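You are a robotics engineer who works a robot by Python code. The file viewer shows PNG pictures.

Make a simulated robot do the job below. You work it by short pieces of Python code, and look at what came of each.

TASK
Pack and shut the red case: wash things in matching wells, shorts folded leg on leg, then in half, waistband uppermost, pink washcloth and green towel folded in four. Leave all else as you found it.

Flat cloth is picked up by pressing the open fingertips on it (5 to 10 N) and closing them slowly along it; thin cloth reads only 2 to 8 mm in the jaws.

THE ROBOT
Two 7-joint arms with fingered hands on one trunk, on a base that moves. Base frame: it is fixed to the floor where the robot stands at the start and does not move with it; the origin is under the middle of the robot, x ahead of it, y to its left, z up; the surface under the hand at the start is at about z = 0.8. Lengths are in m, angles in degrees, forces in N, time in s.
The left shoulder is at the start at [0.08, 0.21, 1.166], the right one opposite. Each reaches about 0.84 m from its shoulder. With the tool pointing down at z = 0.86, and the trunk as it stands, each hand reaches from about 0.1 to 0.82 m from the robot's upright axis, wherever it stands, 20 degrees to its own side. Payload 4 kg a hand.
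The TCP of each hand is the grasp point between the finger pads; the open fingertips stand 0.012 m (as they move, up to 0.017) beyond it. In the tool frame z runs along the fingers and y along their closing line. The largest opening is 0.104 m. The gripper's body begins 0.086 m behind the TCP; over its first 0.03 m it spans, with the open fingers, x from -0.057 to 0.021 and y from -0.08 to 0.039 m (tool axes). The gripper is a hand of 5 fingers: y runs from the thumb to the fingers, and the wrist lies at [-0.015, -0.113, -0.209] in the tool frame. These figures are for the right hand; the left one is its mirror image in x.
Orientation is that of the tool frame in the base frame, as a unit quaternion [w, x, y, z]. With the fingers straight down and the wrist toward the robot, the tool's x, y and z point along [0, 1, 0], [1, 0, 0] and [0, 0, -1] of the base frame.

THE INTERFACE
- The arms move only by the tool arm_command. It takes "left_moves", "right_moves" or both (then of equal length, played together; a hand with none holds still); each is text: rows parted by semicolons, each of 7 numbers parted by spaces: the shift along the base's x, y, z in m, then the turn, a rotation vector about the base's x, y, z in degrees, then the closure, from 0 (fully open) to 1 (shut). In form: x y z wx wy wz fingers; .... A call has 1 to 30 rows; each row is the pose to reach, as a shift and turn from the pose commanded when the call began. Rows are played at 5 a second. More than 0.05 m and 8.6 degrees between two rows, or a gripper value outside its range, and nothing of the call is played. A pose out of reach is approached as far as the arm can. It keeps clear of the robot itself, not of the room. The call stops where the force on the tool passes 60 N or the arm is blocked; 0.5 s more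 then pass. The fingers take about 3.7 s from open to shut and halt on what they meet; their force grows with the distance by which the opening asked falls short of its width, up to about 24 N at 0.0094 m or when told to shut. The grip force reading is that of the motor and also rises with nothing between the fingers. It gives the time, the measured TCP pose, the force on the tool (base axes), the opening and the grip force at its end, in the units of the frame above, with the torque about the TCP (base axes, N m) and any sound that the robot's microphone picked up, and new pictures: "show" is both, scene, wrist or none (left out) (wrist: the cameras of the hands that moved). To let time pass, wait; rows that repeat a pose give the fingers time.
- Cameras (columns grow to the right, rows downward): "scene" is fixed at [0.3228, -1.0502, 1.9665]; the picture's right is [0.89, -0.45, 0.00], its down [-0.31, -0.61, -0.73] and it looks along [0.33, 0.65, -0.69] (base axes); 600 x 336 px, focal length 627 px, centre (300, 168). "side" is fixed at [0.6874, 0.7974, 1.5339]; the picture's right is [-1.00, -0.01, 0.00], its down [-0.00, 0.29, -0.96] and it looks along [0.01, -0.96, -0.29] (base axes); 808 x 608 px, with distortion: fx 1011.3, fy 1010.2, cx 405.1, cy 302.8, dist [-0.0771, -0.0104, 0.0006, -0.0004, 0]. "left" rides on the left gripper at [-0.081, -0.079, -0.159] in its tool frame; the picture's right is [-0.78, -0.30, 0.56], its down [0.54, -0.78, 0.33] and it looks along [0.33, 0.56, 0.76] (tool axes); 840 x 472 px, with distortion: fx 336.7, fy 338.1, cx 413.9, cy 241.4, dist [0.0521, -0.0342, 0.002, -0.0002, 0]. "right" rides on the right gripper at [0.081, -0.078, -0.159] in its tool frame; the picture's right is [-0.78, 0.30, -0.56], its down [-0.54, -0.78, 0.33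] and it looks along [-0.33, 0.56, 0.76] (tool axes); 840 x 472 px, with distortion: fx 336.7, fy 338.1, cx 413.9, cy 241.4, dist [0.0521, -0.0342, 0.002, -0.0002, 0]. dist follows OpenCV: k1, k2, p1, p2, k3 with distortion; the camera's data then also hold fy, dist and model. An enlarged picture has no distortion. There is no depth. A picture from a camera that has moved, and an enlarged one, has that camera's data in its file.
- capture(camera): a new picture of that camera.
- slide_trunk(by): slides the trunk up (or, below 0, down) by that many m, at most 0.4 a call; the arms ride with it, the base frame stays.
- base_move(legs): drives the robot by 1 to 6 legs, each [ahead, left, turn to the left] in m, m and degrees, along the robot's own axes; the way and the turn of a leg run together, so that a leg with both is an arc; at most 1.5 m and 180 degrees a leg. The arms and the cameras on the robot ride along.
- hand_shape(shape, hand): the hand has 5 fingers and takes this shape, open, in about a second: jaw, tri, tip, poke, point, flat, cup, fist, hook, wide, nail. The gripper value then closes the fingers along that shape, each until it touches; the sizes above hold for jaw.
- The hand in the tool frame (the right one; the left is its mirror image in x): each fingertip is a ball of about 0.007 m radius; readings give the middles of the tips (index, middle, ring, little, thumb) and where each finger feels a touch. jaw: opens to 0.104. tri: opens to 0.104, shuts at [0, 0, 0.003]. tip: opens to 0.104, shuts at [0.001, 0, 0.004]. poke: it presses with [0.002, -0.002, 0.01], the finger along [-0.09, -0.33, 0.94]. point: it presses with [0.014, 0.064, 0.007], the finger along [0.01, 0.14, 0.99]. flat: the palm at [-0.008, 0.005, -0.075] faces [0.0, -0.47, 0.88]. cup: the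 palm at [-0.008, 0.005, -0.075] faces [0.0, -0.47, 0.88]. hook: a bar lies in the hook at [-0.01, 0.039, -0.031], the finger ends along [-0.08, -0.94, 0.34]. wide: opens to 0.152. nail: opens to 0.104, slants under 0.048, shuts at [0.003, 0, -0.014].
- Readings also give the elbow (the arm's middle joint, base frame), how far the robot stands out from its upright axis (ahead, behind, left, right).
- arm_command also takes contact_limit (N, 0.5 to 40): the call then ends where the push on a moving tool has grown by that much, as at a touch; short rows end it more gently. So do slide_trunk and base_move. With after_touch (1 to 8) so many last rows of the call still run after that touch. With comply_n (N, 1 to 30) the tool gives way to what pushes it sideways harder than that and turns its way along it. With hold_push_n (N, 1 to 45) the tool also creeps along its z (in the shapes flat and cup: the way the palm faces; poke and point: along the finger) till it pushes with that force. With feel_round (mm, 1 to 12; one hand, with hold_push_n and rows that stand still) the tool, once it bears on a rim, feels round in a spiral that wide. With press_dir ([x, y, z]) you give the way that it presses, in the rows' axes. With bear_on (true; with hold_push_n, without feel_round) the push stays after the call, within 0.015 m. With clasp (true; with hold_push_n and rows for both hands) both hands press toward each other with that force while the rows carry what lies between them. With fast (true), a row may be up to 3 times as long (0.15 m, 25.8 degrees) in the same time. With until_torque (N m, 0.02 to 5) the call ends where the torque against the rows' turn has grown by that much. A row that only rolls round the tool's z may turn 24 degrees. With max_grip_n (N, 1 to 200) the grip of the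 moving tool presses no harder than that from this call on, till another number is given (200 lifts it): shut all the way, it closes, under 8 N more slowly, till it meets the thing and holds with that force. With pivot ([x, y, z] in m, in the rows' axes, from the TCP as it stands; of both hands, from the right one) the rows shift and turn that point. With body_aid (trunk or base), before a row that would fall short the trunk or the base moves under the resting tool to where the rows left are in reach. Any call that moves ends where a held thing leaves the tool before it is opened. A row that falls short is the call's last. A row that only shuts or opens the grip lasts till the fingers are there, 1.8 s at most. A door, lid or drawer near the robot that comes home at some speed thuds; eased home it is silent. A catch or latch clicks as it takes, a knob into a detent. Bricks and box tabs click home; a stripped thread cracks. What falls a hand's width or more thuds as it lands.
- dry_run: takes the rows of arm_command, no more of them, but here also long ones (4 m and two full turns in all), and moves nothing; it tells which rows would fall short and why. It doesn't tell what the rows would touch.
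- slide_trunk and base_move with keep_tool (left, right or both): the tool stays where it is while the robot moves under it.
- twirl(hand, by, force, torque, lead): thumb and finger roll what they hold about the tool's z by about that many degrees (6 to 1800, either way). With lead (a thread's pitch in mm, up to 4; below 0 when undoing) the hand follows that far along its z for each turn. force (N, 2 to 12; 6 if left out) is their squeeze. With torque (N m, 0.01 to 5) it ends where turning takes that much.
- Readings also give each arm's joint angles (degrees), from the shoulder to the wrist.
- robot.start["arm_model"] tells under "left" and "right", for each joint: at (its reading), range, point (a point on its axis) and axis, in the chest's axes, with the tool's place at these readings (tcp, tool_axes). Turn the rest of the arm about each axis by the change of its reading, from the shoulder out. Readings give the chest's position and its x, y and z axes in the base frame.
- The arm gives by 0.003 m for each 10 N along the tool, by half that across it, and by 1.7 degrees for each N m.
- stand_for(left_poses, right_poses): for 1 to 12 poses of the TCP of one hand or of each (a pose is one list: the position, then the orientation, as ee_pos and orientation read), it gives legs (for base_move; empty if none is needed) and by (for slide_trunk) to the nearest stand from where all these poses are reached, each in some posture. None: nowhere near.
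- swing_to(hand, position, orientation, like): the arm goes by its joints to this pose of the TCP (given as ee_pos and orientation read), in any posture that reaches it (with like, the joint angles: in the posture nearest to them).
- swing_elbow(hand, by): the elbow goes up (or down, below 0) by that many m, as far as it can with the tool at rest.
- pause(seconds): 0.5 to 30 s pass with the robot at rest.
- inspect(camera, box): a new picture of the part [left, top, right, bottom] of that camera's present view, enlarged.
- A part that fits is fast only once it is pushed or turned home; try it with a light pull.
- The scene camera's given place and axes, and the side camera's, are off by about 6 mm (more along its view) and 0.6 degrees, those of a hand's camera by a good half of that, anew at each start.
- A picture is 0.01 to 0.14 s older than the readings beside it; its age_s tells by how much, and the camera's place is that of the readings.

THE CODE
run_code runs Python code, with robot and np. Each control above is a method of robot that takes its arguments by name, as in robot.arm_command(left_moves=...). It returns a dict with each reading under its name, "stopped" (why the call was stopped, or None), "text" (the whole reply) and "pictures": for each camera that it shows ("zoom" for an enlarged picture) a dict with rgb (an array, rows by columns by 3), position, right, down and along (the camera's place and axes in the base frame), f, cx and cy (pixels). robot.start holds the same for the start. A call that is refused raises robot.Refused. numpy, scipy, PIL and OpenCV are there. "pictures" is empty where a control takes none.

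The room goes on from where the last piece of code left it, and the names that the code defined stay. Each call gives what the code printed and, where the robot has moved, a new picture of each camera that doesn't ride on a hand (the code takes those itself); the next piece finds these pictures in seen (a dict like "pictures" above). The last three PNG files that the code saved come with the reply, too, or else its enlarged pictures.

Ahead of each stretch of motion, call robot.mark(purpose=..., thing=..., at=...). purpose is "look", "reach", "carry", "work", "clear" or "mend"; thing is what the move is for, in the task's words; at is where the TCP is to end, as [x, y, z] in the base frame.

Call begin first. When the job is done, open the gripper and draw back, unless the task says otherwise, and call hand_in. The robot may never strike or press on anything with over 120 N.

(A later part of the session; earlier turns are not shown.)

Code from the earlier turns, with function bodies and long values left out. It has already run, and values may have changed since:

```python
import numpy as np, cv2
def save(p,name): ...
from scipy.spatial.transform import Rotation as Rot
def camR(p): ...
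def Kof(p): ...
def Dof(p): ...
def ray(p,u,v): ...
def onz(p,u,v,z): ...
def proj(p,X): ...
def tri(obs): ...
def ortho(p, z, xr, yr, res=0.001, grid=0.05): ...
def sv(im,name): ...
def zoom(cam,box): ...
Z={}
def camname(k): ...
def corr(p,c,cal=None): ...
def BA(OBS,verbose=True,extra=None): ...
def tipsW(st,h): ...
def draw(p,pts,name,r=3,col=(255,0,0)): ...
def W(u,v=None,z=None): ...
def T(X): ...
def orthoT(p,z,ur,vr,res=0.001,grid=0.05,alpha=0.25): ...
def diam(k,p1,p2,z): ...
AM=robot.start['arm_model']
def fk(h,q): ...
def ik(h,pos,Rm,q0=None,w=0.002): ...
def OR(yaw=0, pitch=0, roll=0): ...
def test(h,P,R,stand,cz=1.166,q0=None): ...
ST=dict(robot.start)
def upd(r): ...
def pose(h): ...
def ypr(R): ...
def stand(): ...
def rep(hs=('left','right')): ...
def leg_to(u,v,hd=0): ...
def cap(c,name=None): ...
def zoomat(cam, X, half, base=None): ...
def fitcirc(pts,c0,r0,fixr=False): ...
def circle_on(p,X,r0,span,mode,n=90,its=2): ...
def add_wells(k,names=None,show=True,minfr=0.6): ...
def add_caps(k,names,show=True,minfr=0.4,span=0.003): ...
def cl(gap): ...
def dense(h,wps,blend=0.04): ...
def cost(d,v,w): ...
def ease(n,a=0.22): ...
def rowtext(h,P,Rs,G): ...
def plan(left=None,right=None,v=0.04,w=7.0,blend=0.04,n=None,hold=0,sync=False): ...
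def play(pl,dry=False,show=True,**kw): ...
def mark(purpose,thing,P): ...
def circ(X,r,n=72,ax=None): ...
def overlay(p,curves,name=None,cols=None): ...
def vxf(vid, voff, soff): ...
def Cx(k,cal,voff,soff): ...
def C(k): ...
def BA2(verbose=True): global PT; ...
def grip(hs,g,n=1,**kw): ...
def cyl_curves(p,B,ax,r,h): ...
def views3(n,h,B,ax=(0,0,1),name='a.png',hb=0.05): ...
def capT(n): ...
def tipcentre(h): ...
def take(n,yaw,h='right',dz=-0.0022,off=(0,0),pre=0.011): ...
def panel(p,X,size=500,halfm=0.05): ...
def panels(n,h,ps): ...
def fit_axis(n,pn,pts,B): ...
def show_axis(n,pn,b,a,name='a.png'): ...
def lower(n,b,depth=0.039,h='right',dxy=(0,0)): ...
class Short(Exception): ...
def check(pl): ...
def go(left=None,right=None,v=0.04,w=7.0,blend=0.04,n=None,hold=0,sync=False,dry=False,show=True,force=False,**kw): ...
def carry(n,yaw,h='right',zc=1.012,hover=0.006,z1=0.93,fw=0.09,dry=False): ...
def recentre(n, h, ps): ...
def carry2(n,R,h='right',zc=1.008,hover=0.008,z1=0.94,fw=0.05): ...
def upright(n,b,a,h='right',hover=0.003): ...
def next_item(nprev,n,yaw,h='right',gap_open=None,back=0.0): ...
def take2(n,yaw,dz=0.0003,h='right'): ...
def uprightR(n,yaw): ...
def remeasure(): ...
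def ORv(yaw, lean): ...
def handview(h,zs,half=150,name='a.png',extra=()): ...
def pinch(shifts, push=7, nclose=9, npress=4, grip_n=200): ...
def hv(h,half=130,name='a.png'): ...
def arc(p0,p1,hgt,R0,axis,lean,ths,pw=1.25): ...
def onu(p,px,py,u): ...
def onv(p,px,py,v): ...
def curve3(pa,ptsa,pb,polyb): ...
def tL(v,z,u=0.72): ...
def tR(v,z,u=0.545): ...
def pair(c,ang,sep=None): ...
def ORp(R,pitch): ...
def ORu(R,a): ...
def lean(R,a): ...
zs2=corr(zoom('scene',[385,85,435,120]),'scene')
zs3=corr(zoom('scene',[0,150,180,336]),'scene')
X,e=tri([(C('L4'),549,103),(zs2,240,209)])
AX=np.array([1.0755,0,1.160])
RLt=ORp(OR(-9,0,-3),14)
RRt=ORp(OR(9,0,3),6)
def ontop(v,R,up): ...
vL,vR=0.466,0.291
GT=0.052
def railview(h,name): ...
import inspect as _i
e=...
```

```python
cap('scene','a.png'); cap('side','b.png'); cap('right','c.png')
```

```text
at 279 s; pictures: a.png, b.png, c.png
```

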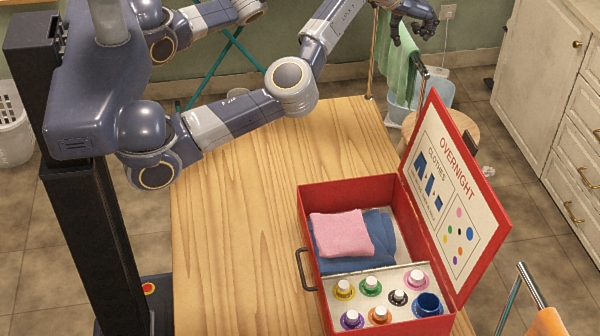

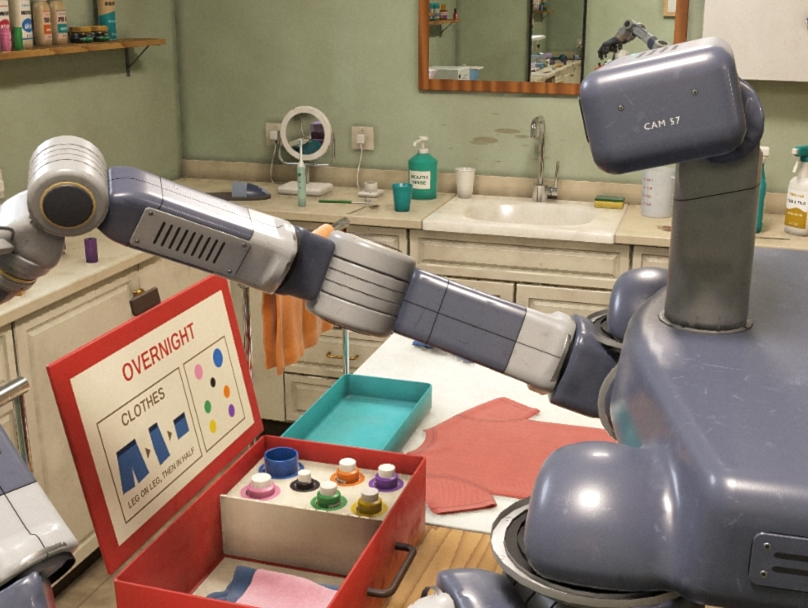

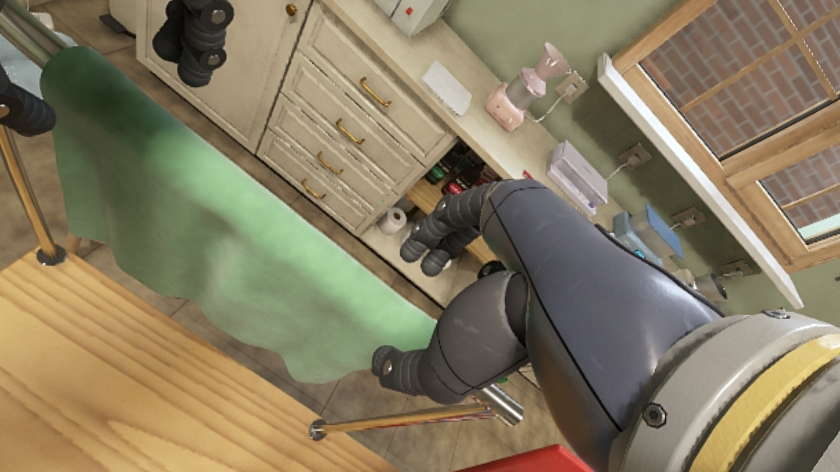

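```python
mark('reach','green towel',ontop(vR,RRt,0.003))
go(left=[(ontop(vL,RLt,0.003),RLt)],right=[(ontop(vR,RRt,0.003),RRt)],v=0.008)
r=grip(['left','right'],1.0,n=2,max_grip_n=10)
rep()
print(r['text'])
railview('right','a.png'); railview('left','b.png')
```

```text
left err mm [-0.  -0.2 -0.1]
right err mm [-0.5  0.2 -0.6]
left T [1.0738 0.4662 1.1667] ypr [-9.4 13.5 -0.9] gap 0.0512 gf 0.1 F [ 1.2  0.3 -0.1] q [ 32.  87. -40.  64.  53. -82.   7.]
right T [1.0743 0.2908 1.1664] ypr [9.2 6.  2. ] gap 0.0508 gf 0.0 F [-0.2  1.8  0.8] q [-11. 107. -75.  31.  64. -75.  34.]
stand (array([0.3852, 0.2132]), 0.10000000000000142) chest z 1.1666 t 280.7 stopped None
left gap 0.0152 gf 9.9 t 283.4 []
right gap 0.014 gf 10.0 t 283.4 []
left T [1.0753 0.4664 1.1678] ypr [-9.2 13.7 -0.9] gap 0.0152 gf 9.9 F [ 3.4 -0.5  3.2] q [ 32.  88. -40.  64.  53. -82.   7.]
right T [1.0766 0.2905 1.1685] ypr [8.8 6.2 2. ] gap 0.014 gf 10.0 F [2.9 2.8 3.2] q [-12. 107. -75.  31.  64. -75.  34.]
stand (array([0.3852, 0.2132]), 0.10000000000000142) chest z 1.1666 t 283.4 stopped None
clock: 283.4
left_ee_pos: [1.1635, 0.1418, 1.1678]
left_orientation: [0.105, 0.841, 0.527, 0.057]
left_wrist_force: [3.1, -1.4, 3.2]
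left_mean force: [2.63, -0.71, 1.65]
left_moment: [0.16, -0.09, 0.19]
left_finger_gap: 0.0152
left_finger_force: 9.9
left_shape: tri
left_fingertips: [[-0.0089, 0.0168, 0.005], [0.0091, 0.0144, 0.0043], [0.0246, -0.0064, -0.0626], [0.0358, -0.008, -0.067], [-0.0017, -0.0187, 0.0029]]
left_joint angles: [32.2, 87.5, -39.6, 63.6, 52.8, -81.5, 6.9]
left_elbow: [0.853, 0.364, 1.138]
right_ee_pos: [1.1148, -0.0272, 1.1685]
right_orientation: [0.029, 0.751, 0.658, 0.049]
right_wrist_force: [3.6, 1.9, 3.2]
right_mean force: [2.17, 1.95, 1.91]
right_moment: [-0.24, -0.22, -0.16]
right_finger_gap: 0.014
right_finger_force: 10.0
right_shape: tri
right_fingertips: [[0.0088, 0.0173, 0.0051], [-0.009, 0.0152, 0.0048], [-0.0249, -0.007, -0.0634], [-0.0361, -0.0076, -0.0684], [0.0013, -0.0177, 0.0025]]
right_joint angles: [-11.5, 107.2, -74.8, 30.8, 63.5, -75.0, 34.0]
right_elbow: [0.735, -0.176, 1.25]
left joints allow a turn about the tool's z of: [60.0, -100.0]
right joints allow a turn about the tool's z of: [20.0, -50.0]
trunk travel left (down, up): [-0.541, 0.299]
robot x, y, heading: [0.4299, 0.095, -16.4]
stands out: [0.74, 0.27, 0.46, 0.28]
chest position: [0.4379, 0.0921, 1.1666]
chest axes: [[0.9587, -0.2844, -0.0045], [0.2844, 0.9587, -0.0009], [0.0046, -0.0005, 1.0]]
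at 284 s; pictures: scene, side, a.png, b.png
```

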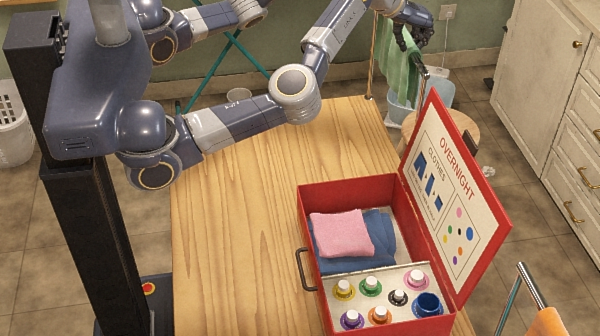

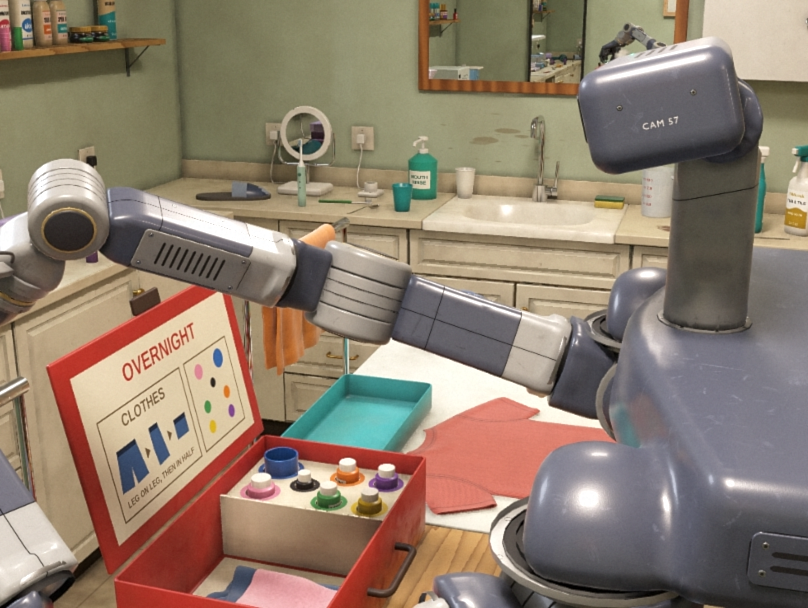

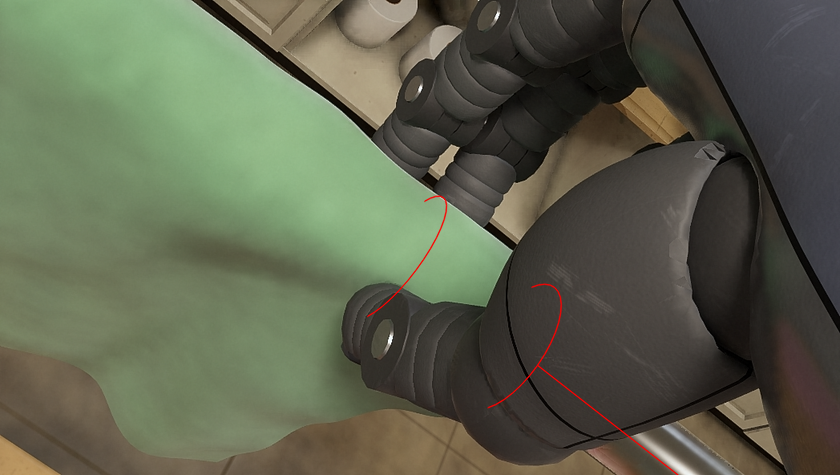

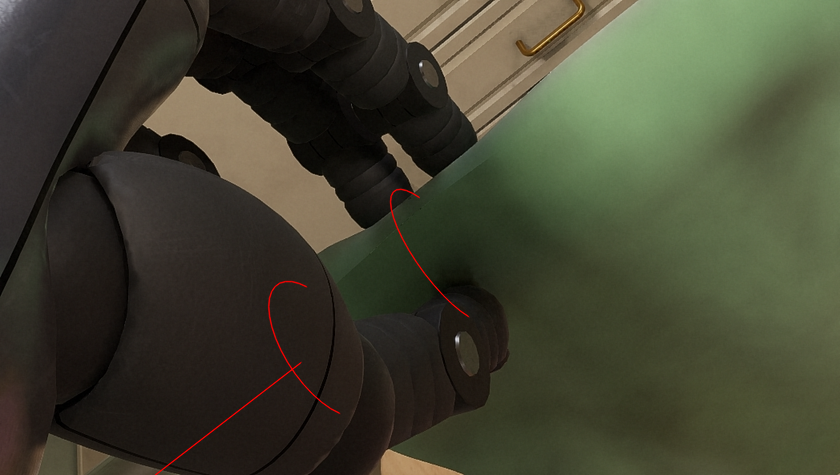

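```python
pl_=ontop(vL,RLt,0.003)+[0,0,0.026]; pr_=ontop(vR,RRt,0.003)+[0,0,0.026]
mark('work','green towel',pr_)
r=go(left=[(pl_,RLt)],right=[(pr_,RRt)],v=0.0025,max_grip_n=10)
print(r['stopped'])
railview('right','a.png'); railview('left','b.png'); zoom('scene',[350,0,450,100])
```

```text
left err mm [-1.4 -0.1 -0.9]
right err mm [-1.5  0.4 -1.6]
left T [1.0724 0.4663 1.1919] ypr [-9.3 13.5 -0.9] gap 0.0056 gf 10.0 F [0.7 0.3 0.4] q [ 32.  91. -40.  61.  55. -83.   7.]
right T [1.0733 0.291  1.1914] ypr [9.1 6.  2. ] gap 0.01 gf 9.4 F [-1.   1.3 -2.5] q [-14. 110. -74.  27.  64. -76.  31.]
stand (array([0.3852, 0.2132]), 0.10000000000000142) chest z 1.1675 t 287.0 stopped None
None
at 288 s; pictures: scene, side, a.png, b.png
```

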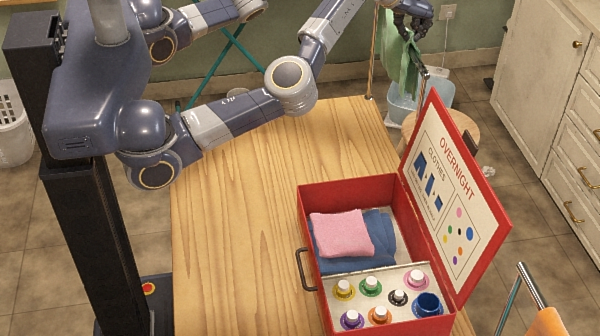

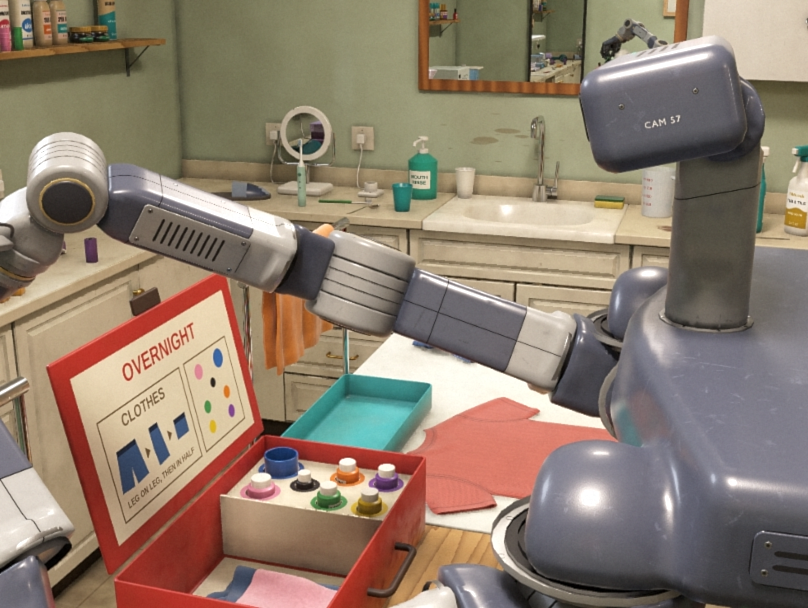

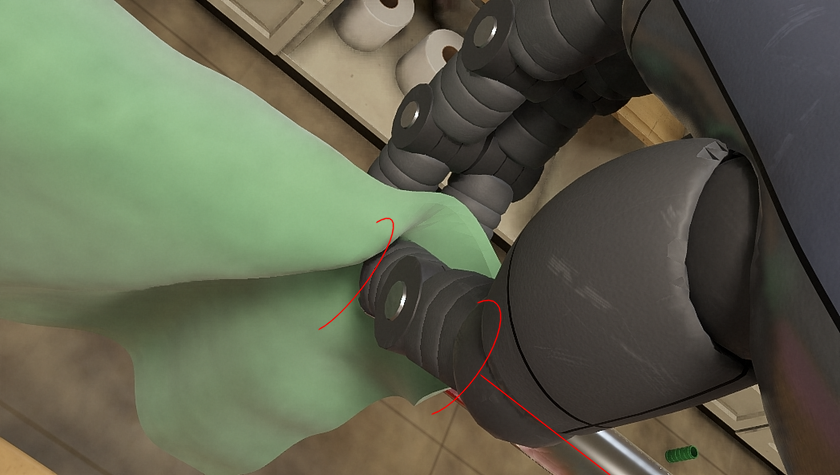

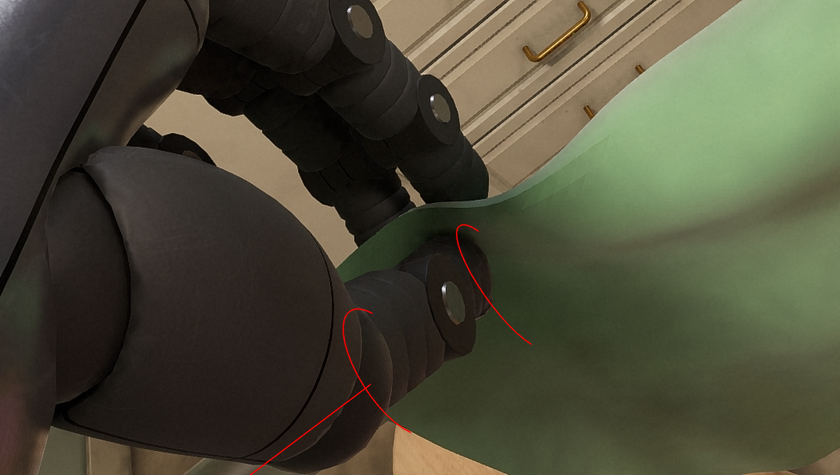

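```python
print(ST['right_fingertips'],ST['left_fingertips'])
for dz,du,pp in[(0.08,-0.01,0),(0.10,-0.02,5),(0.12,-0.03,10),(0.14,-0.03,15)]:
    print(dz,du,pp); go(left=[(np.array([1.073+du,0.465,1.192+dz]),ORp(RLt,pp))],right=[(np.array([1.074+du,0.292,1.192+dz]),ORp(RRt,pp+5))],v=0.015,dry=True)
```

```text
[[0.0076, 0.0089, 0.003], [-0.0094, 0.0074, 0.0016], [-0.0251, -0.0041, -0.0655], [-0.0363, -0.005, -0.0701], [0.0013, -0.009, 0.0002]] [[-0.009, 0.008, 0.0036], [0.0098, 0.006, 0.0035], [0.0246, -0.0047, -0.0644], [0.0373, -0.0058, -0.0708], [-0.0019, -0.0087, 0.0021]]
0.08 -0.01 0
7 rows right hand would fall short: row 6, 7 (row 6: the arm would meet the robot's body; short by 0.005 m and 0.0 degrees; the last pose is in reach with the trunk moved by 0.1 m; with body_aid the robot looks for a place from which the rows are in reach)
0.1 -0.02 5
9 rows every row is in reach
0.12 -0.03 10
10 rows every row is in reach
0.14 -0.03 15
12 rows every row is in reach
at 291 s; pictures: scene, side
```

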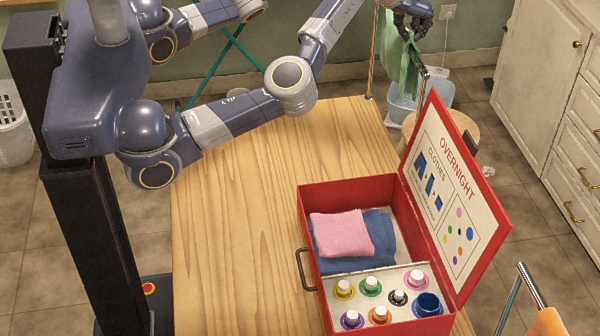

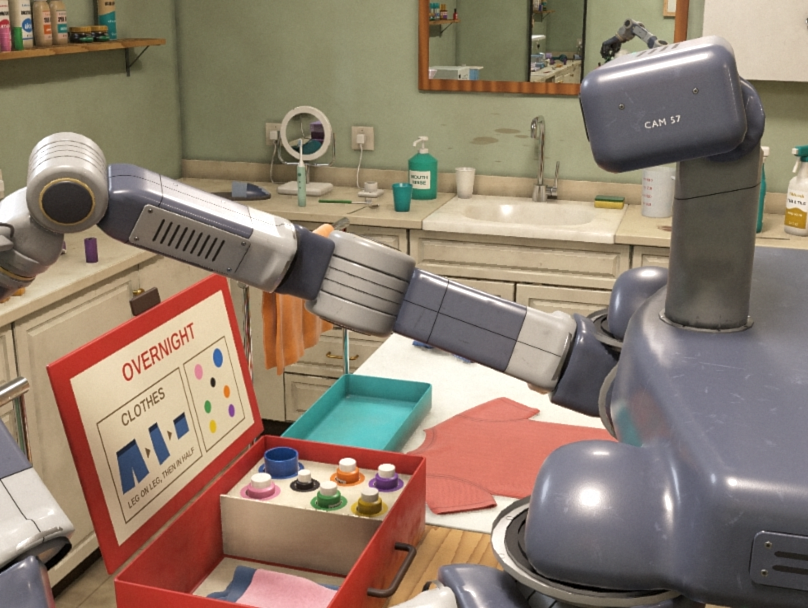

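```python
PL=np.array([1.043,0.465,1.325]); PR=np.array([1.044,0.292,1.325])
mark('work','green towel',PR)
r=go(left=[(PL,ORp(RLt,10))],right=[(PR,ORp(RRt,16))],v=0.014,max_grip_n=200)
cap('right','a.png'); cap('left','b.png')
```

```text
left err mm [0.1 0.6 0.1]
right err mm [-0.6  0.3 -0.3]
left T [1.0431 0.4656 1.3251] ypr [-9.8 23.6  1.1] gap 0.0 gf 23.7 F [ 0.4  0.1 -0.7] q [ 33. 104. -33.  60.  56. -85.   7.]
right T [1.0434 0.2923 1.3247] ypr [10.1 21.  -0.7] gap 0.006 gf 23.4 F [-1.9  0.4 -1.2] q [-25. 108. -20.  35.   2. -87.  20.]
stand (array([0.3852, 0.2132]), 0.10000000000000142) chest z 1.1665 t 295.1 stopped None
at 296 s; pictures: scene, side, a.png, b.png
```

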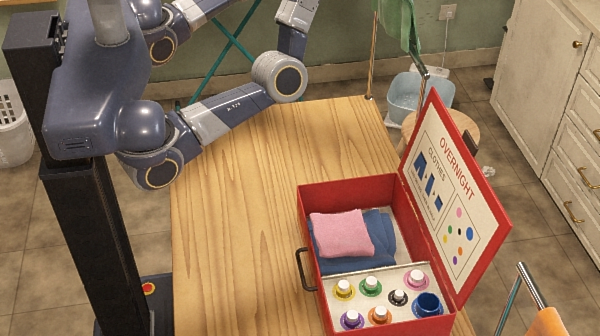

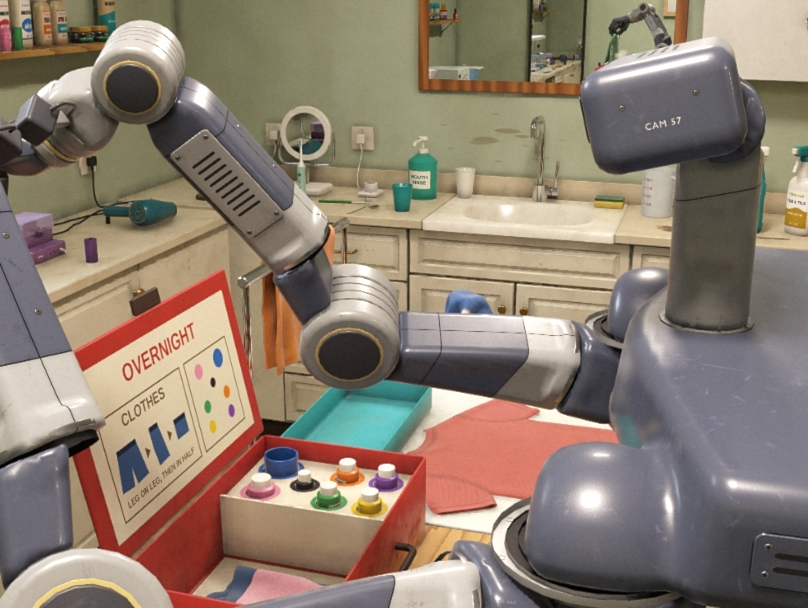

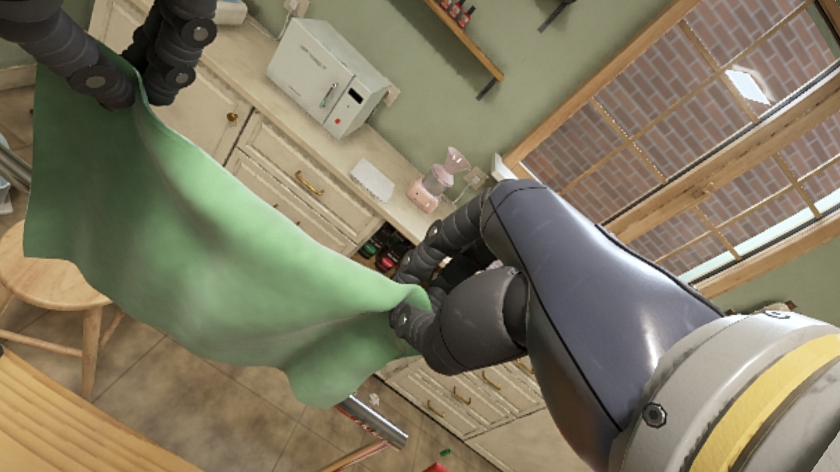

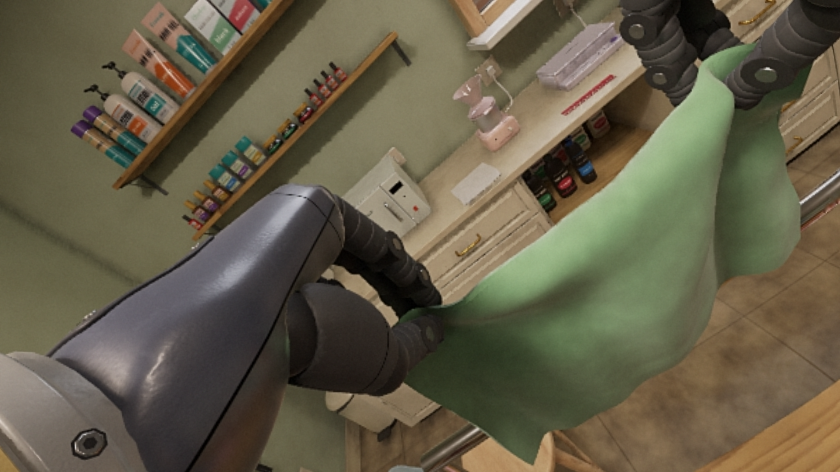

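```python
mark('carry','green towel',[0.947,0.287,1.325])
upd(robot.base_move(legs=[leg_to(0.288,0.208)])); rep()
print(T(ST['left_elbow']),T(ST['right_elbow']))
cap('right','a.png'); cap('left','b.png'); save(zoom('scene',[300,0,450,110]),'c.png')
```

```text
left T [0.9467 0.4593 1.3251] ypr [-10.   23.8   1.2] gap 0.0 gf 24.0 F [ 1.4 -0.9 -0.9] q [ 33. 104. -33.  60.  56. -85.   7.]
right T [0.9471 0.2852 1.3243] ypr [ 9.5 21.2 -0.7] gap 0.006 gf 23.8 F [-2.1  0.7 -0.6] q [-25. 108. -20.  35.   2. -87.  20.]
stand (array([0.2916, 0.2041]), -0.10000000000000142) chest z 1.1665 t 297.4 stopped None
[0.6155 0.5839 1.222 ] [0.6385 0.112  1.24  ]
at 298 s; pictures: scene, side, a.png, b.png, c.png
```

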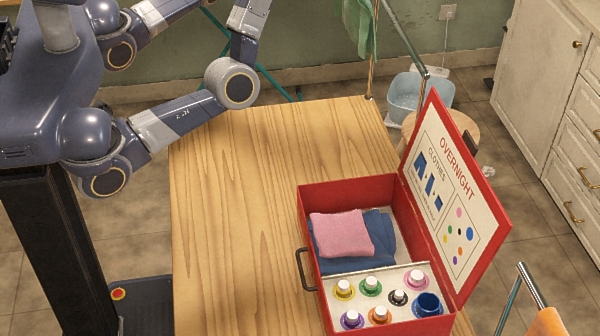

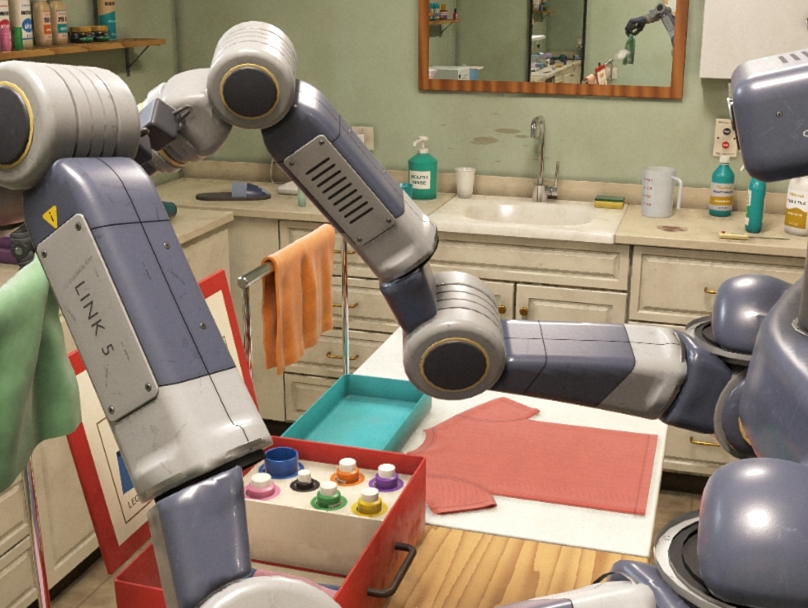

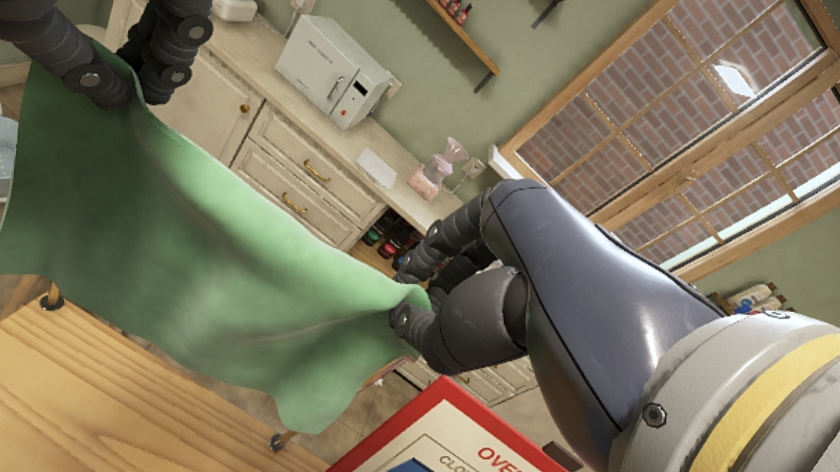

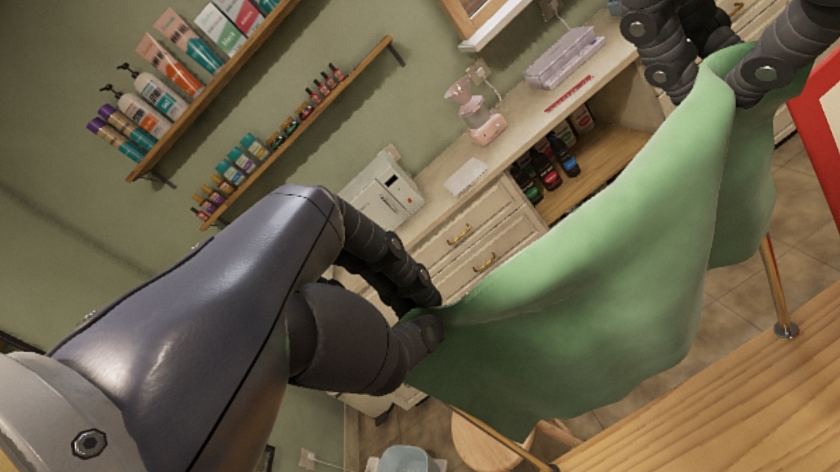

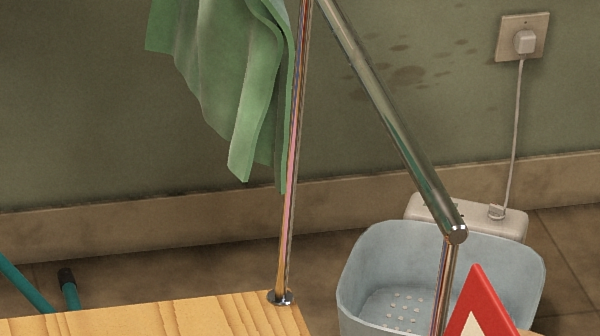

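```python
S=(0.2916,0.2041)
qR=np.array(ST['right_joint angles']); qL=np.array(ST['left_joint angles'])
_,RL0=pose('left'); _,RR0=pose('right')
for vc in(0.372,0.335):
    print('vc',vc)
    q=qR;q2=qL
    for u,z,pp in[(0.975,1.03,0),(0.92,0.955,4),(0.83,0.875,10),(0.725,0.822,16)]:
        q=test('right',[u,vc-0.087,z],ORp(RR0,pp),S,1.166,q); q2=test('left',[u,vc+0.087,z],ORp(RL0,pp-2),S,1.166,q2)
    test('right',[0.875,vc,0.815],OR(88),S); test('right',[0.875,vc,0.815],OR(78),S); test('left',[0.755,vc,0.815],OR(-90),S)
def laypath(h,vc):
    s=0.0865 if h=='left' else -0.0865; R0=RL0 if h=='left' else RR0; k=0.85 if h=='left' else 1
    return [(np.array([u,vc+s,z]),ORp(R0,pp*k)) for u,z,pp in[(0.98,1.035,0),(0.92,0.955,4),(0.83,0.875,10),(0.765,0.834,15),(0.725,0.822,17)]]
go(left=laypath('left',0.345),right=laypath('right',0.345),v=0.025,sync=True,dry=True)
```

```text
vc 0.372
right [0.975 0.285 1.03 ] q [-19.  63. -22.  61.  -6. -70.  29.] err 0.000 0.0 elbow [0.62 0.07 1.02] wrist [0.8  0.24 1.18]
left [0.975 0.459 1.03 ] q [ 41.  64. -50.  79.  43. -61.   9.] err 0.000 0.0 elbow [0.56 0.6  1.02] wrist [0.8  0.5  1.18]
right [0.92  0.285 0.955] q [-21.  44. -22.  77. -18. -66.  34.] err 0.000 0.0 elbow [0.56 0.06 0.94] wrist [0.73 0.24 1.1 ]
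left [0.92  0.459 0.955] q [ 50.  43. -52.  94.  32. -56.   4.] err 0.000 0.0 elbow [0.48 0.58 0.94] wrist [0.73 0.5  1.09]
right [0.83  0.285 0.875] q [-25.  21. -24.  90. -39. -58.  46.] err 0.000 0.0 elbow [0.46 0.03 0.88] wrist [0.63 0.24 1.  ]
left [0.83  0.459 0.875] q [ 51.   5. -35. 107.  33. -49. -33.] err 0.000 0.0 elbow [0.37 0.43 0.87] wrist [0.63 0.5  0.99]
right [0.725 0.285 0.822] q [-31.   2. -30.  95. -65. -58.  68.] err 0.000 0.0 elbow [ 0.37 -0.02  0.87] wrist [0.51 0.24 0.92]
left [0.725 0.459 0.822] q [ 43. -23.  -8. 113.  65. -46. -78.] err 0.000 0.0 elbow [0.27 0.32 0.9 ] wrist [0.51 0.5  0.92]
right [0.875 0.372 0.815] q [-25.  74. -40.   6.  75. -62. -72.] err 0.000 0.0 elbow [0.63 0.1  1.07] wrist [0.89 0.26 1.02]
right [0.875 0.372 0.815] q [-19.  68. -50.  23.  74. -58. -51.] err 0.000 0.0 elbow [0.63 0.07 1.04] wrist [0.87 0.26 1.02]
left [0.755 0.372 0.815] q [ 53.  57. -81.  81.  90. -77. -68.] err 0.000 0.0 elbow [0.51 0.63 1.  ] wrist [0.77 0.49 1.02]
vc 0.335
right [0.975 0.248 1.03 ] q [-15.  60. -21.  67.  -4. -71.  25.] err 0.000 0.0 elbow [0.61 0.05 1.  ] wrist [0.8  0.21 1.18]
left [0.975 0.422 1.03 ] q [ 37.  65. -52.  81.  39. -62.  15.] err 0.000 0.0 elbow [0.57 0.59 1.03] wrist [0.8  0.47 1.18]
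right [0.92  0.248 0.955] q [-16.  41. -22.  82. -15. -66.  29.] err 0.000 0.0 elbow [0.55 0.04 0.93] wrist [0.73 0.21 1.1 ]
left [0.92  0.422 0.955] q [ 47.  44. -56.  96.  27. -56.  12.] err 0.000 0.0 elbow [0.5  0.57 0.94] wrist [0.73 0.47 1.09]
right [0.83  0.248 0.875] q [-19.  17. -24.  95. -35. -55.  41.] err 0.000 0.0 elbow [0.44 0.01 0.87] wrist [0.63 0.21 1.  ]
left [0.83  0.422 0.875] q [ 49.   3. -39. 109.  25. -46. -25.] err 0.000 0.0 elbow [0.36 0.42 0.87] wrist [0.63 0.47 0.99]
right [0.725 0.248 0.822] q [-25.  -5. -29. 100. -65. -50.  64.] err 0.000 0.0 elbow [ 0.34 -0.03  0.87] wrist [0.51 0.21 0.92]
left [0.725 0.422 0.822] q [ 36. -27. -10. 115.  61. -37. -75.] err 0.000 0.0 elbow [0.24 0.33 0.91] wrist [0.51 0.47 0.92]
right [0.875 0.335 0.815] q [-15.  68. -48.  21.  78. -65. -66.] err 0.000 0.0 elbow [0.64 0.05 1.04] wrist [0.89 0.22 1.02]
right [0.875 0.335 0.815] q [-11.  65. -54.  33.  75. -60. -50.] err 0.000 0.0 elbow [0.63 0.03 1.03] wrist [0.87 0.22 1.02]
left [0.755 0.335 0.815] q [ 48.  56. -81.  82.  88. -75. -63.] err 0.000 0.0 elbow [0.52 0.61 1.  ] wrist [0.77 0.45 1.02]
31 rows every row is in reach
at 302 s; pictures: scene, side
```

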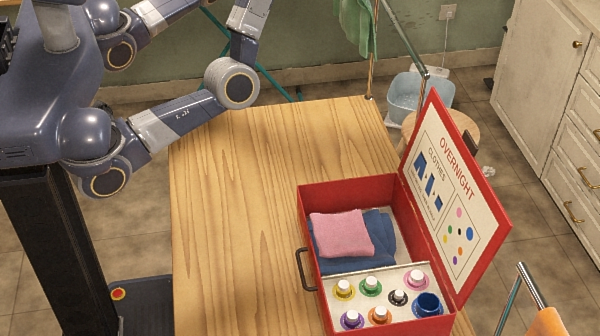

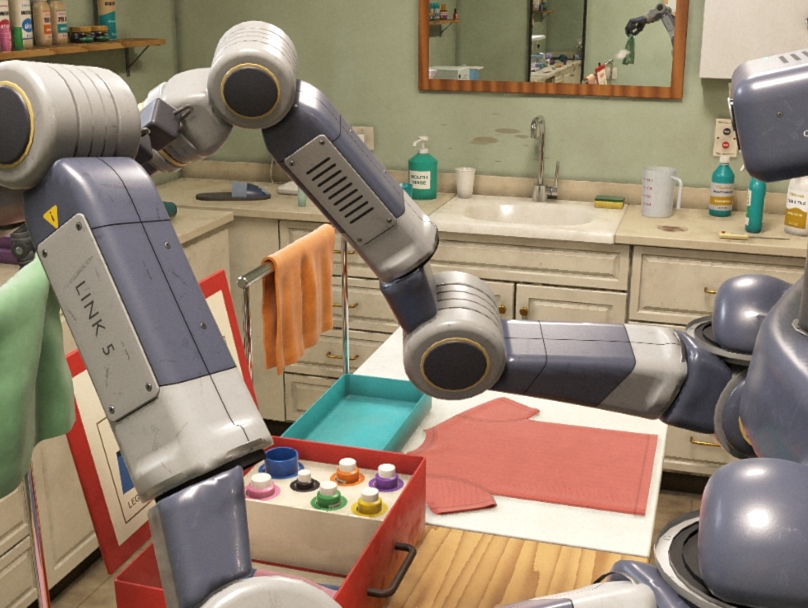

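```python
VC=0.345
mark('carry','green towel',laypath('right',VC)[-1][0])
go(left=laypath('left',VC)[:1],right=laypath('right',VC)[:1],v=0.035,sync=True)
print(T(ST['left_elbow']),T(ST['right_elbow']))
cap('right','a.png'); cap('left','b.png'); save(zoom('scene',[280,20,430,160]),'c.png')
```

```text
left err mm [-0.3 -0.5 -0.2]
right err mm [-0.3 -0.2 -0.3]
left T [0.9797 0.431  1.0348] ypr [-10.   23.8   1.2] gap 0.0 gf 23.8 F [ 0.7 -0.5 -0.3] q [ 37.  62. -48.  83.  37. -62.  12.]
right T [0.9797 0.2583 1.0347] ypr [ 9.6 21.2 -0.8] gap 0.006 gf 24.1 F [-1.5  0.8  0.5] q [-15.  62. -23.  66.  -4. -72.  26.]
stand (array([0.2919, 0.2041]), -0.10000000000000142) chest z 1.1662 t 304.8 stopped None
[0.5694 0.5848 1.014 ] [0.6211 0.0546 1.009 ]
at 305 s; pictures: scene, side, a.png, b.png, c.png
```

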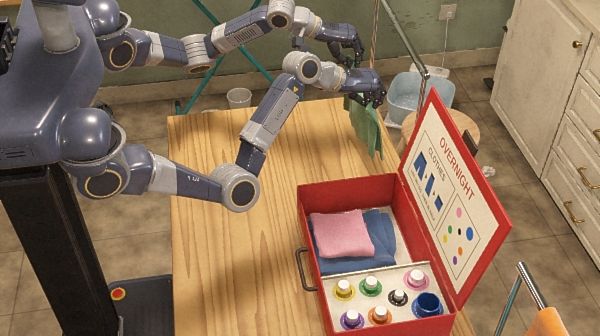

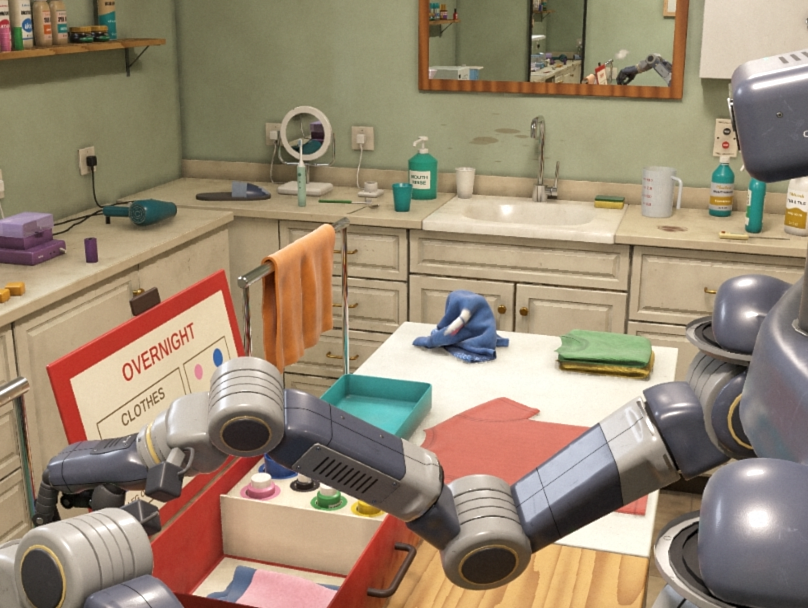

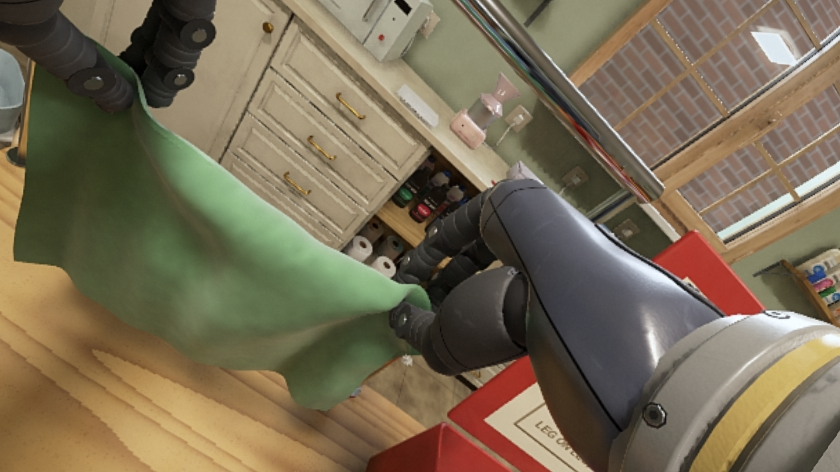

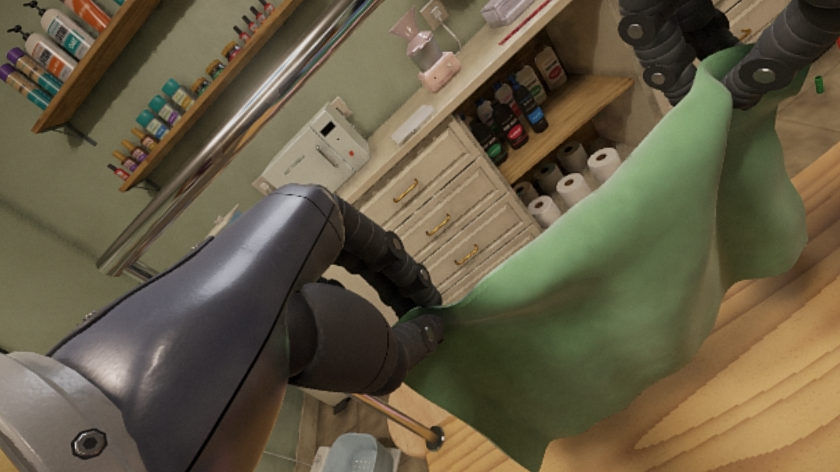

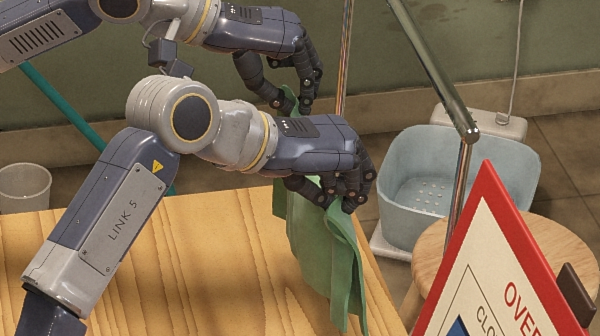

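```python
def jac(h,q):
    p,R,pts,ax=fk(h,q); return np.r_[np.cross(ax,p-pts).T,ax.T],p,R,pts
def step_to(h,q,P,Rm):
    for _ in range(8):
        J,p,R,pts=jac(h,q); e=np.r_[P-p,Rot.from_matrix(Rm@R.T).as_rotvec()]
        q=q+np.degrees(J.T@np.linalg.solve(J@J.T+1e-5*np.eye(6),e))
    return q
def swingq(h,q,dz):
    J,p0,R0,pts=jac(h,q); z0=pts[3,2]
    for _ in range(400):
        J,p,R,pts=jac(h,q)
        if abs(pts[3,2]-z0)>=abs(dz): break
        n=np.linalg.svd(J)[2][-1]; z1=fk(h,q+n*0.5)[2][3,2]
        q=step_to(h,q+n*0.5*np.sign((z1-pts[3,2])*dz),p0,R0)
    return q
def simpath(h,wps,q=None,cz=None,st=None,N=8,quiet=False):
    st=stand()[0] if st is None else st; cz=cz or ST['chest position'][2]; o=np.array([st[0],st[1],cz]); q=np.array(ST[h+'_joint angles']) if q is None else q
    P,RR,G=dense(h,wps); idx=np.arange(0,len(P),10); out=set(idx[np.linspace(0,len(idx)-1,N).astype(int)])
    for i in idx:
        q=step_to(h,q,P[i]-o,RR[i].as_matrix())
        if i in out and not quiet:
            pts=fk(h,q)[2]+o; print(' ',h,np.round(P[i],3),np.round(q),'elb',np.round(pts[3],3),'wr',np.round(pts[5],2))
    return q
print(AM['right']['range'])
for h in('right','left'):
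    for dz in(0,0.06):
        print(h,dz); q=np.array(ST[h+'_joint angles'])
        if dz: q=swingq(h,q,dz)
        simpath(h,laypath(h,VC)[1:],q,N=6)
```

```text
[[-107.0, 107.0], [-66.0, 124.0], [-147.0, 147.0], [2.0, 147.0], [-164.0, 164.0], [-115.0, 115.0], [-172.0, 172.0]]
right 0
  right [0.98  0.258 1.035] [-15.  62. -23.  64.  -3. -70.  26.] elb [0.62  0.055 1.012] wr [0.8  0.22 1.19]
  right [0.932 0.258 0.971] [-14.  47. -26.  78. -11. -68.  32.] elb [0.572 0.036 0.949] wr [0.75 0.22 1.12]
  right [0.866 0.258 0.907] [-13.  29. -31.  90. -26. -62.  39.] elb [0.497 0.015 0.896] wr [0.67 0.22 1.04]
  right [0.804 0.258 0.859] [-14.  13. -35.  96. -43. -55.  50.] elb [ 0.421 -0.004  0.871] wr [0.6  0.22 0.97]
  right [0.757 0.258 0.832] [-15.   2. -37.  97. -59. -52.  60.] elb [ 0.369 -0.018  0.866] wr [0.55 0.22 0.93]
  right [0.725 0.258 0.822] [-17.  -4. -39.  98. -68. -51.  66.] elb [ 0.341 -0.027  0.868] wr [0.51 0.22 0.92]
right 0.06
  right [0.98  0.258 1.035] [ -1.  73. -56.  64.  18. -68.  45.] elb [ 0.654 -0.018  1.072] wr [0.8  0.22 1.19]
  right [0.932 0.258 0.971] [  4.  61. -63.  78.   6. -69.  54.] elb [ 0.626 -0.041  1.016] wr [0.75 0.22 1.12]
  right [0.866 0.258 0.907] [  9.  47. -73.  90. -12. -70.  63.] elb [ 0.578 -0.059  0.958] wr [0.67 0.22 1.04]
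  right [0.804 0.258 0.859] [ 16.  34. -85.  96. -31. -70.  71.] elb [ 0.524 -0.069  0.918] wr [0.6  0.22 0.97]
  right [0.757 0.258 0.832] [ 23.  26. -98.  97. -45. -71.  77.] elb [ 0.485 -0.076  0.899] wr [0.55 0.22 0.93]
  right [0.725 0.258 0.822] [  28.   24. -107.   98.  -52.  -74.   81.] elb [ 0.471 -0.081  0.895] wr [0.51 0.22 0.92]
left 0
  left [0.98  0.431 1.035] [ 37.  62. -48.  81.  37. -61.  12.] elb [0.569 0.582 1.016] wr [0.8  0.47 1.18]
  left [0.932 0.431 0.971] [ 45.  47. -54.  94.  29. -56.  11.] elb [0.506 0.576 0.952] wr [0.74 0.47 1.11]
  left [0.866 0.432 0.907] [ 62.  24. -63. 105.  23. -48.  -1.] elb [0.407 0.524 0.888] wr [0.67 0.47 1.03]
  left [0.804 0.432 0.859] [ 84. -13. -61. 111.  35. -48. -51.] elb [0.345 0.341 0.876] wr [0.6  0.47 0.97]
  left [0.757 0.432 0.832] [ 77. -27. -39. 113.  51. -52. -78.] elb [0.323 0.273 0.905] wr [0.54 0.47 0.93]
  left [0.725 0.432 0.822] [ 74. -33. -29. 114.  60. -56. -89.] elb [0.312 0.249 0.923] wr [0.51 0.47 0.92]
left 0.06
  left [0.98  0.431 1.035] [ 44.  74. -67.  81.  46. -52.  24.] elb [0.561 0.629 1.075] wr [0.8  0.47 1.18]
  left [0.932 0.431 0.971] [ 54.  61. -73.  94.  33. -48.  28.] elb [0.506 0.636 1.014] wr [0.74 0.47 1.11]
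  left [0.866 0.432 0.907] [ 72.  43. -86. 105.  19. -41.  25.] elb [0.415 0.615 0.946] wr [0.67 0.47 1.03]
  left [0.804 0.432 0.859] [ 100.   34. -112.  111.    8.  -28.   21.] elb [0.321 0.581 0.92 ] wr [0.6  0.47 0.97]
  left [0.757 0.432 0.832] [ 124.   35. -134.  113.   -1.  -15.   23.] elb [0.256 0.559 0.927] wr [0.54 0.47 0.93]
  left [0.725 0.432 0.822] [ 137.   38. -145.  114.   -5.   -8.   23.] elb [0.219 0.542 0.939] wr [0.51 0.47 0.92]
at 305 s; pictures: none, as the robot has not moved
```

```python
for cz in(1.226,1.246):
  for h in('right','left'):
    q=np.array(ST[h+'_joint angles']); p,R=pose(h); st=stand()[0]
    for c in np.linspace(1.166,cz,8): q=step_to(h,q,p-[st[0],st[1],c],R)
    print(cz,h); simpath(h,laypath(h,VC)[1:],q,cz=cz,N=5)
```

```text
1.226 right
  right [0.98  0.258 1.035] [-15.  56. -24.  64.  -6. -64.  29.] elb [0.601 0.047 1.043] wr [0.8  0.22 1.19]
  right [0.919 0.258 0.956] [-14.  37. -28.  77. -18. -58.  37.] elb [0.534 0.025 0.977] wr [0.73 0.22 1.1 ]
  right [0.829 0.258 0.876] [-14.  15. -32.  86. -43. -49.  53.] elb [ 0.43  -0.     0.932] wr [0.63 0.22 1.  ]
  right [0.764 0.258 0.835] [-16.   2. -35.  87. -66. -45.  72.] elb [ 0.366 -0.018  0.926] wr [0.55 0.22 0.94]
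  right [0.725 0.258 0.822] [-18.  -4. -37.  88. -78. -47.  81.] elb [ 0.336 -0.028  0.929] wr [0.51 0.22 0.92]
1.226 left
  left [0.98  0.431 1.035] [ 38.  55. -51.  80.  33. -54.  10.] elb [0.548 0.575 1.044] wr [0.8  0.47 1.18]
  left [0.919 0.431 0.956] [ 50.  35. -58.  92.  24. -46.   5.] elb [0.461 0.551 0.973] wr [0.73 0.47 1.09]
  left [0.829 0.432 0.876] [ 87.  -6. -69. 101.  36. -40. -48.] elb [0.349 0.376 0.929] wr [0.63 0.47 0.99]
  left [0.764 0.432 0.835] [ 77. -25. -38. 102.  60. -47. -89.] elb [0.327 0.278 0.962] wr [0.55 0.47 0.94]
  left [0.725 0.432 0.822] [  75.  -31.  -27.  102.   68.  -54. -102.] elb [0.318 0.252 0.979] wr [0.51 0.47 0.92]
1.246 right
  right [0.98  0.258 1.035] [-14.  54. -24.  63.  -7. -61.  30.] elb [0.595 0.045 1.055] wr [0.8  0.22 1.19]
  right [0.919 0.258 0.956] [-14.  35. -28.  76. -20. -55.  39.] elb [0.526 0.023 0.992] wr [0.73 0.22 1.1 ]
  right [0.829 0.258 0.876] [-15.  14. -32.  83. -46. -46.  57.] elb [ 0.426 -0.001  0.951] wr [0.63 0.22 1.  ]
  right [0.764 0.258 0.835] [-17.   2. -35.  83. -70. -44.  77.] elb [ 0.365 -0.018  0.946] wr [0.55 0.22 0.94]
  right [0.725 0.258 0.822] [-18.  -4. -36.  84. -81. -46.  86.] elb [ 0.338 -0.028  0.949] wr [0.51 0.22 0.92]
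1.246 left
  left [0.98  0.431 1.035] [ 38.  53. -52.  79.  32. -52.  10.] elb [0.541 0.571 1.055] wr [0.8  0.47 1.18]
  left [0.919 0.431 0.956] [ 51.  33. -59.  91.  24. -43.   4.] elb [0.453 0.545 0.988] wr [0.73 0.47 1.09]
  left [0.829 0.432 0.876] [ 88.  -9. -68.  98.  40. -39. -55.] elb [0.35  0.364 0.951] wr [0.63 0.47 0.99]
  left [0.764 0.432 0.835] [ 79. -25. -38.  98.  63. -47. -95.] elb [0.329 0.279 0.981] wr [0.55 0.47 0.94]
  left [0.725 0.432 0.822] [  77.  -31.  -27.   98.   71.  -54. -106.] elb [0.322 0.254 0.997] wr [0.51 0.47 0.92]
at 305 s; pictures: none, as the robot has not moved
```

```python
def laypath(h,vc):
    s=0.0865 if h=='left' else -0.0865; R0=RL0 if h=='left' else RR0; k=0.8 if h=='left' else 1
    return [(np.array([u,vc+s,z]),ORp(R0,pp*k)) for u,z,pp in[(0.972,0.995,1),(0.915,0.945,4),(0.83,0.872,9),(0.772,0.835,13),(0.735,0.823,15)]]
mark('work','green towel',laypath('right',VC)[-1][0])
upd(robot.slide_trunk(by=0.06,keep_tool='both')); rep()
go(left=laypath('left',VC),right=laypath('right',VC),v=0.02,sync=True)
print(T(ST['left_elbow']),T(ST['right_elbow']))
cap('right','a.png'); cap('left','b.png'); save(zoom('scene',[230,60,400,200]),'c.png')
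```

```text
left T [0.98   0.4314 1.0336] ypr [-9.8 23.6  1.1] gap 0.0 gf 24.0 F [-0.5 -0.8 -0.7] q [ 39.  55. -52.  82.  33. -55.  12.]
right T [0.9799 0.2575 1.0337] ypr [ 9.6 21.2 -0.8] gap 0.006 gf 23.7 F [-0.7 -0.5 -0.2] q [-14.  55. -26.  66.  -5. -65.  29.]
stand (array([0.2919, 0.2041]), -0.10000000000000142) chest z 1.2264 t 306.9 stopped None
left err mm [-0.2 -0.8  2. ]
right err mm [ 0.1 -0.5  1.5]
left T [0.7348 0.4307 0.825 ] ypr [-11.2  35.4   3.6] gap 0.0 gf 23.8 F [ 1.9 -1.9 -0.7] q [ 75. -30. -29. 104.  63. -52. -96.]
right T [0.7351 0.258  0.8245] ypr [11.2 36.  -3.9] gap 0.006 gf 23.6 F [-1.   0.1  0.9] q [-17.  -3. -36.  89. -72. -46.  76.]
stand (array([0.2919, 0.2041]), -0.10000000000000142) chest z 1.2263 t 311.4 stopped None
[0.3188 0.2582 0.976 ] [ 0.3421 -0.0248  0.928 ]
at 311 s; pictures: scene, side, a.png, b.png, c.png
```

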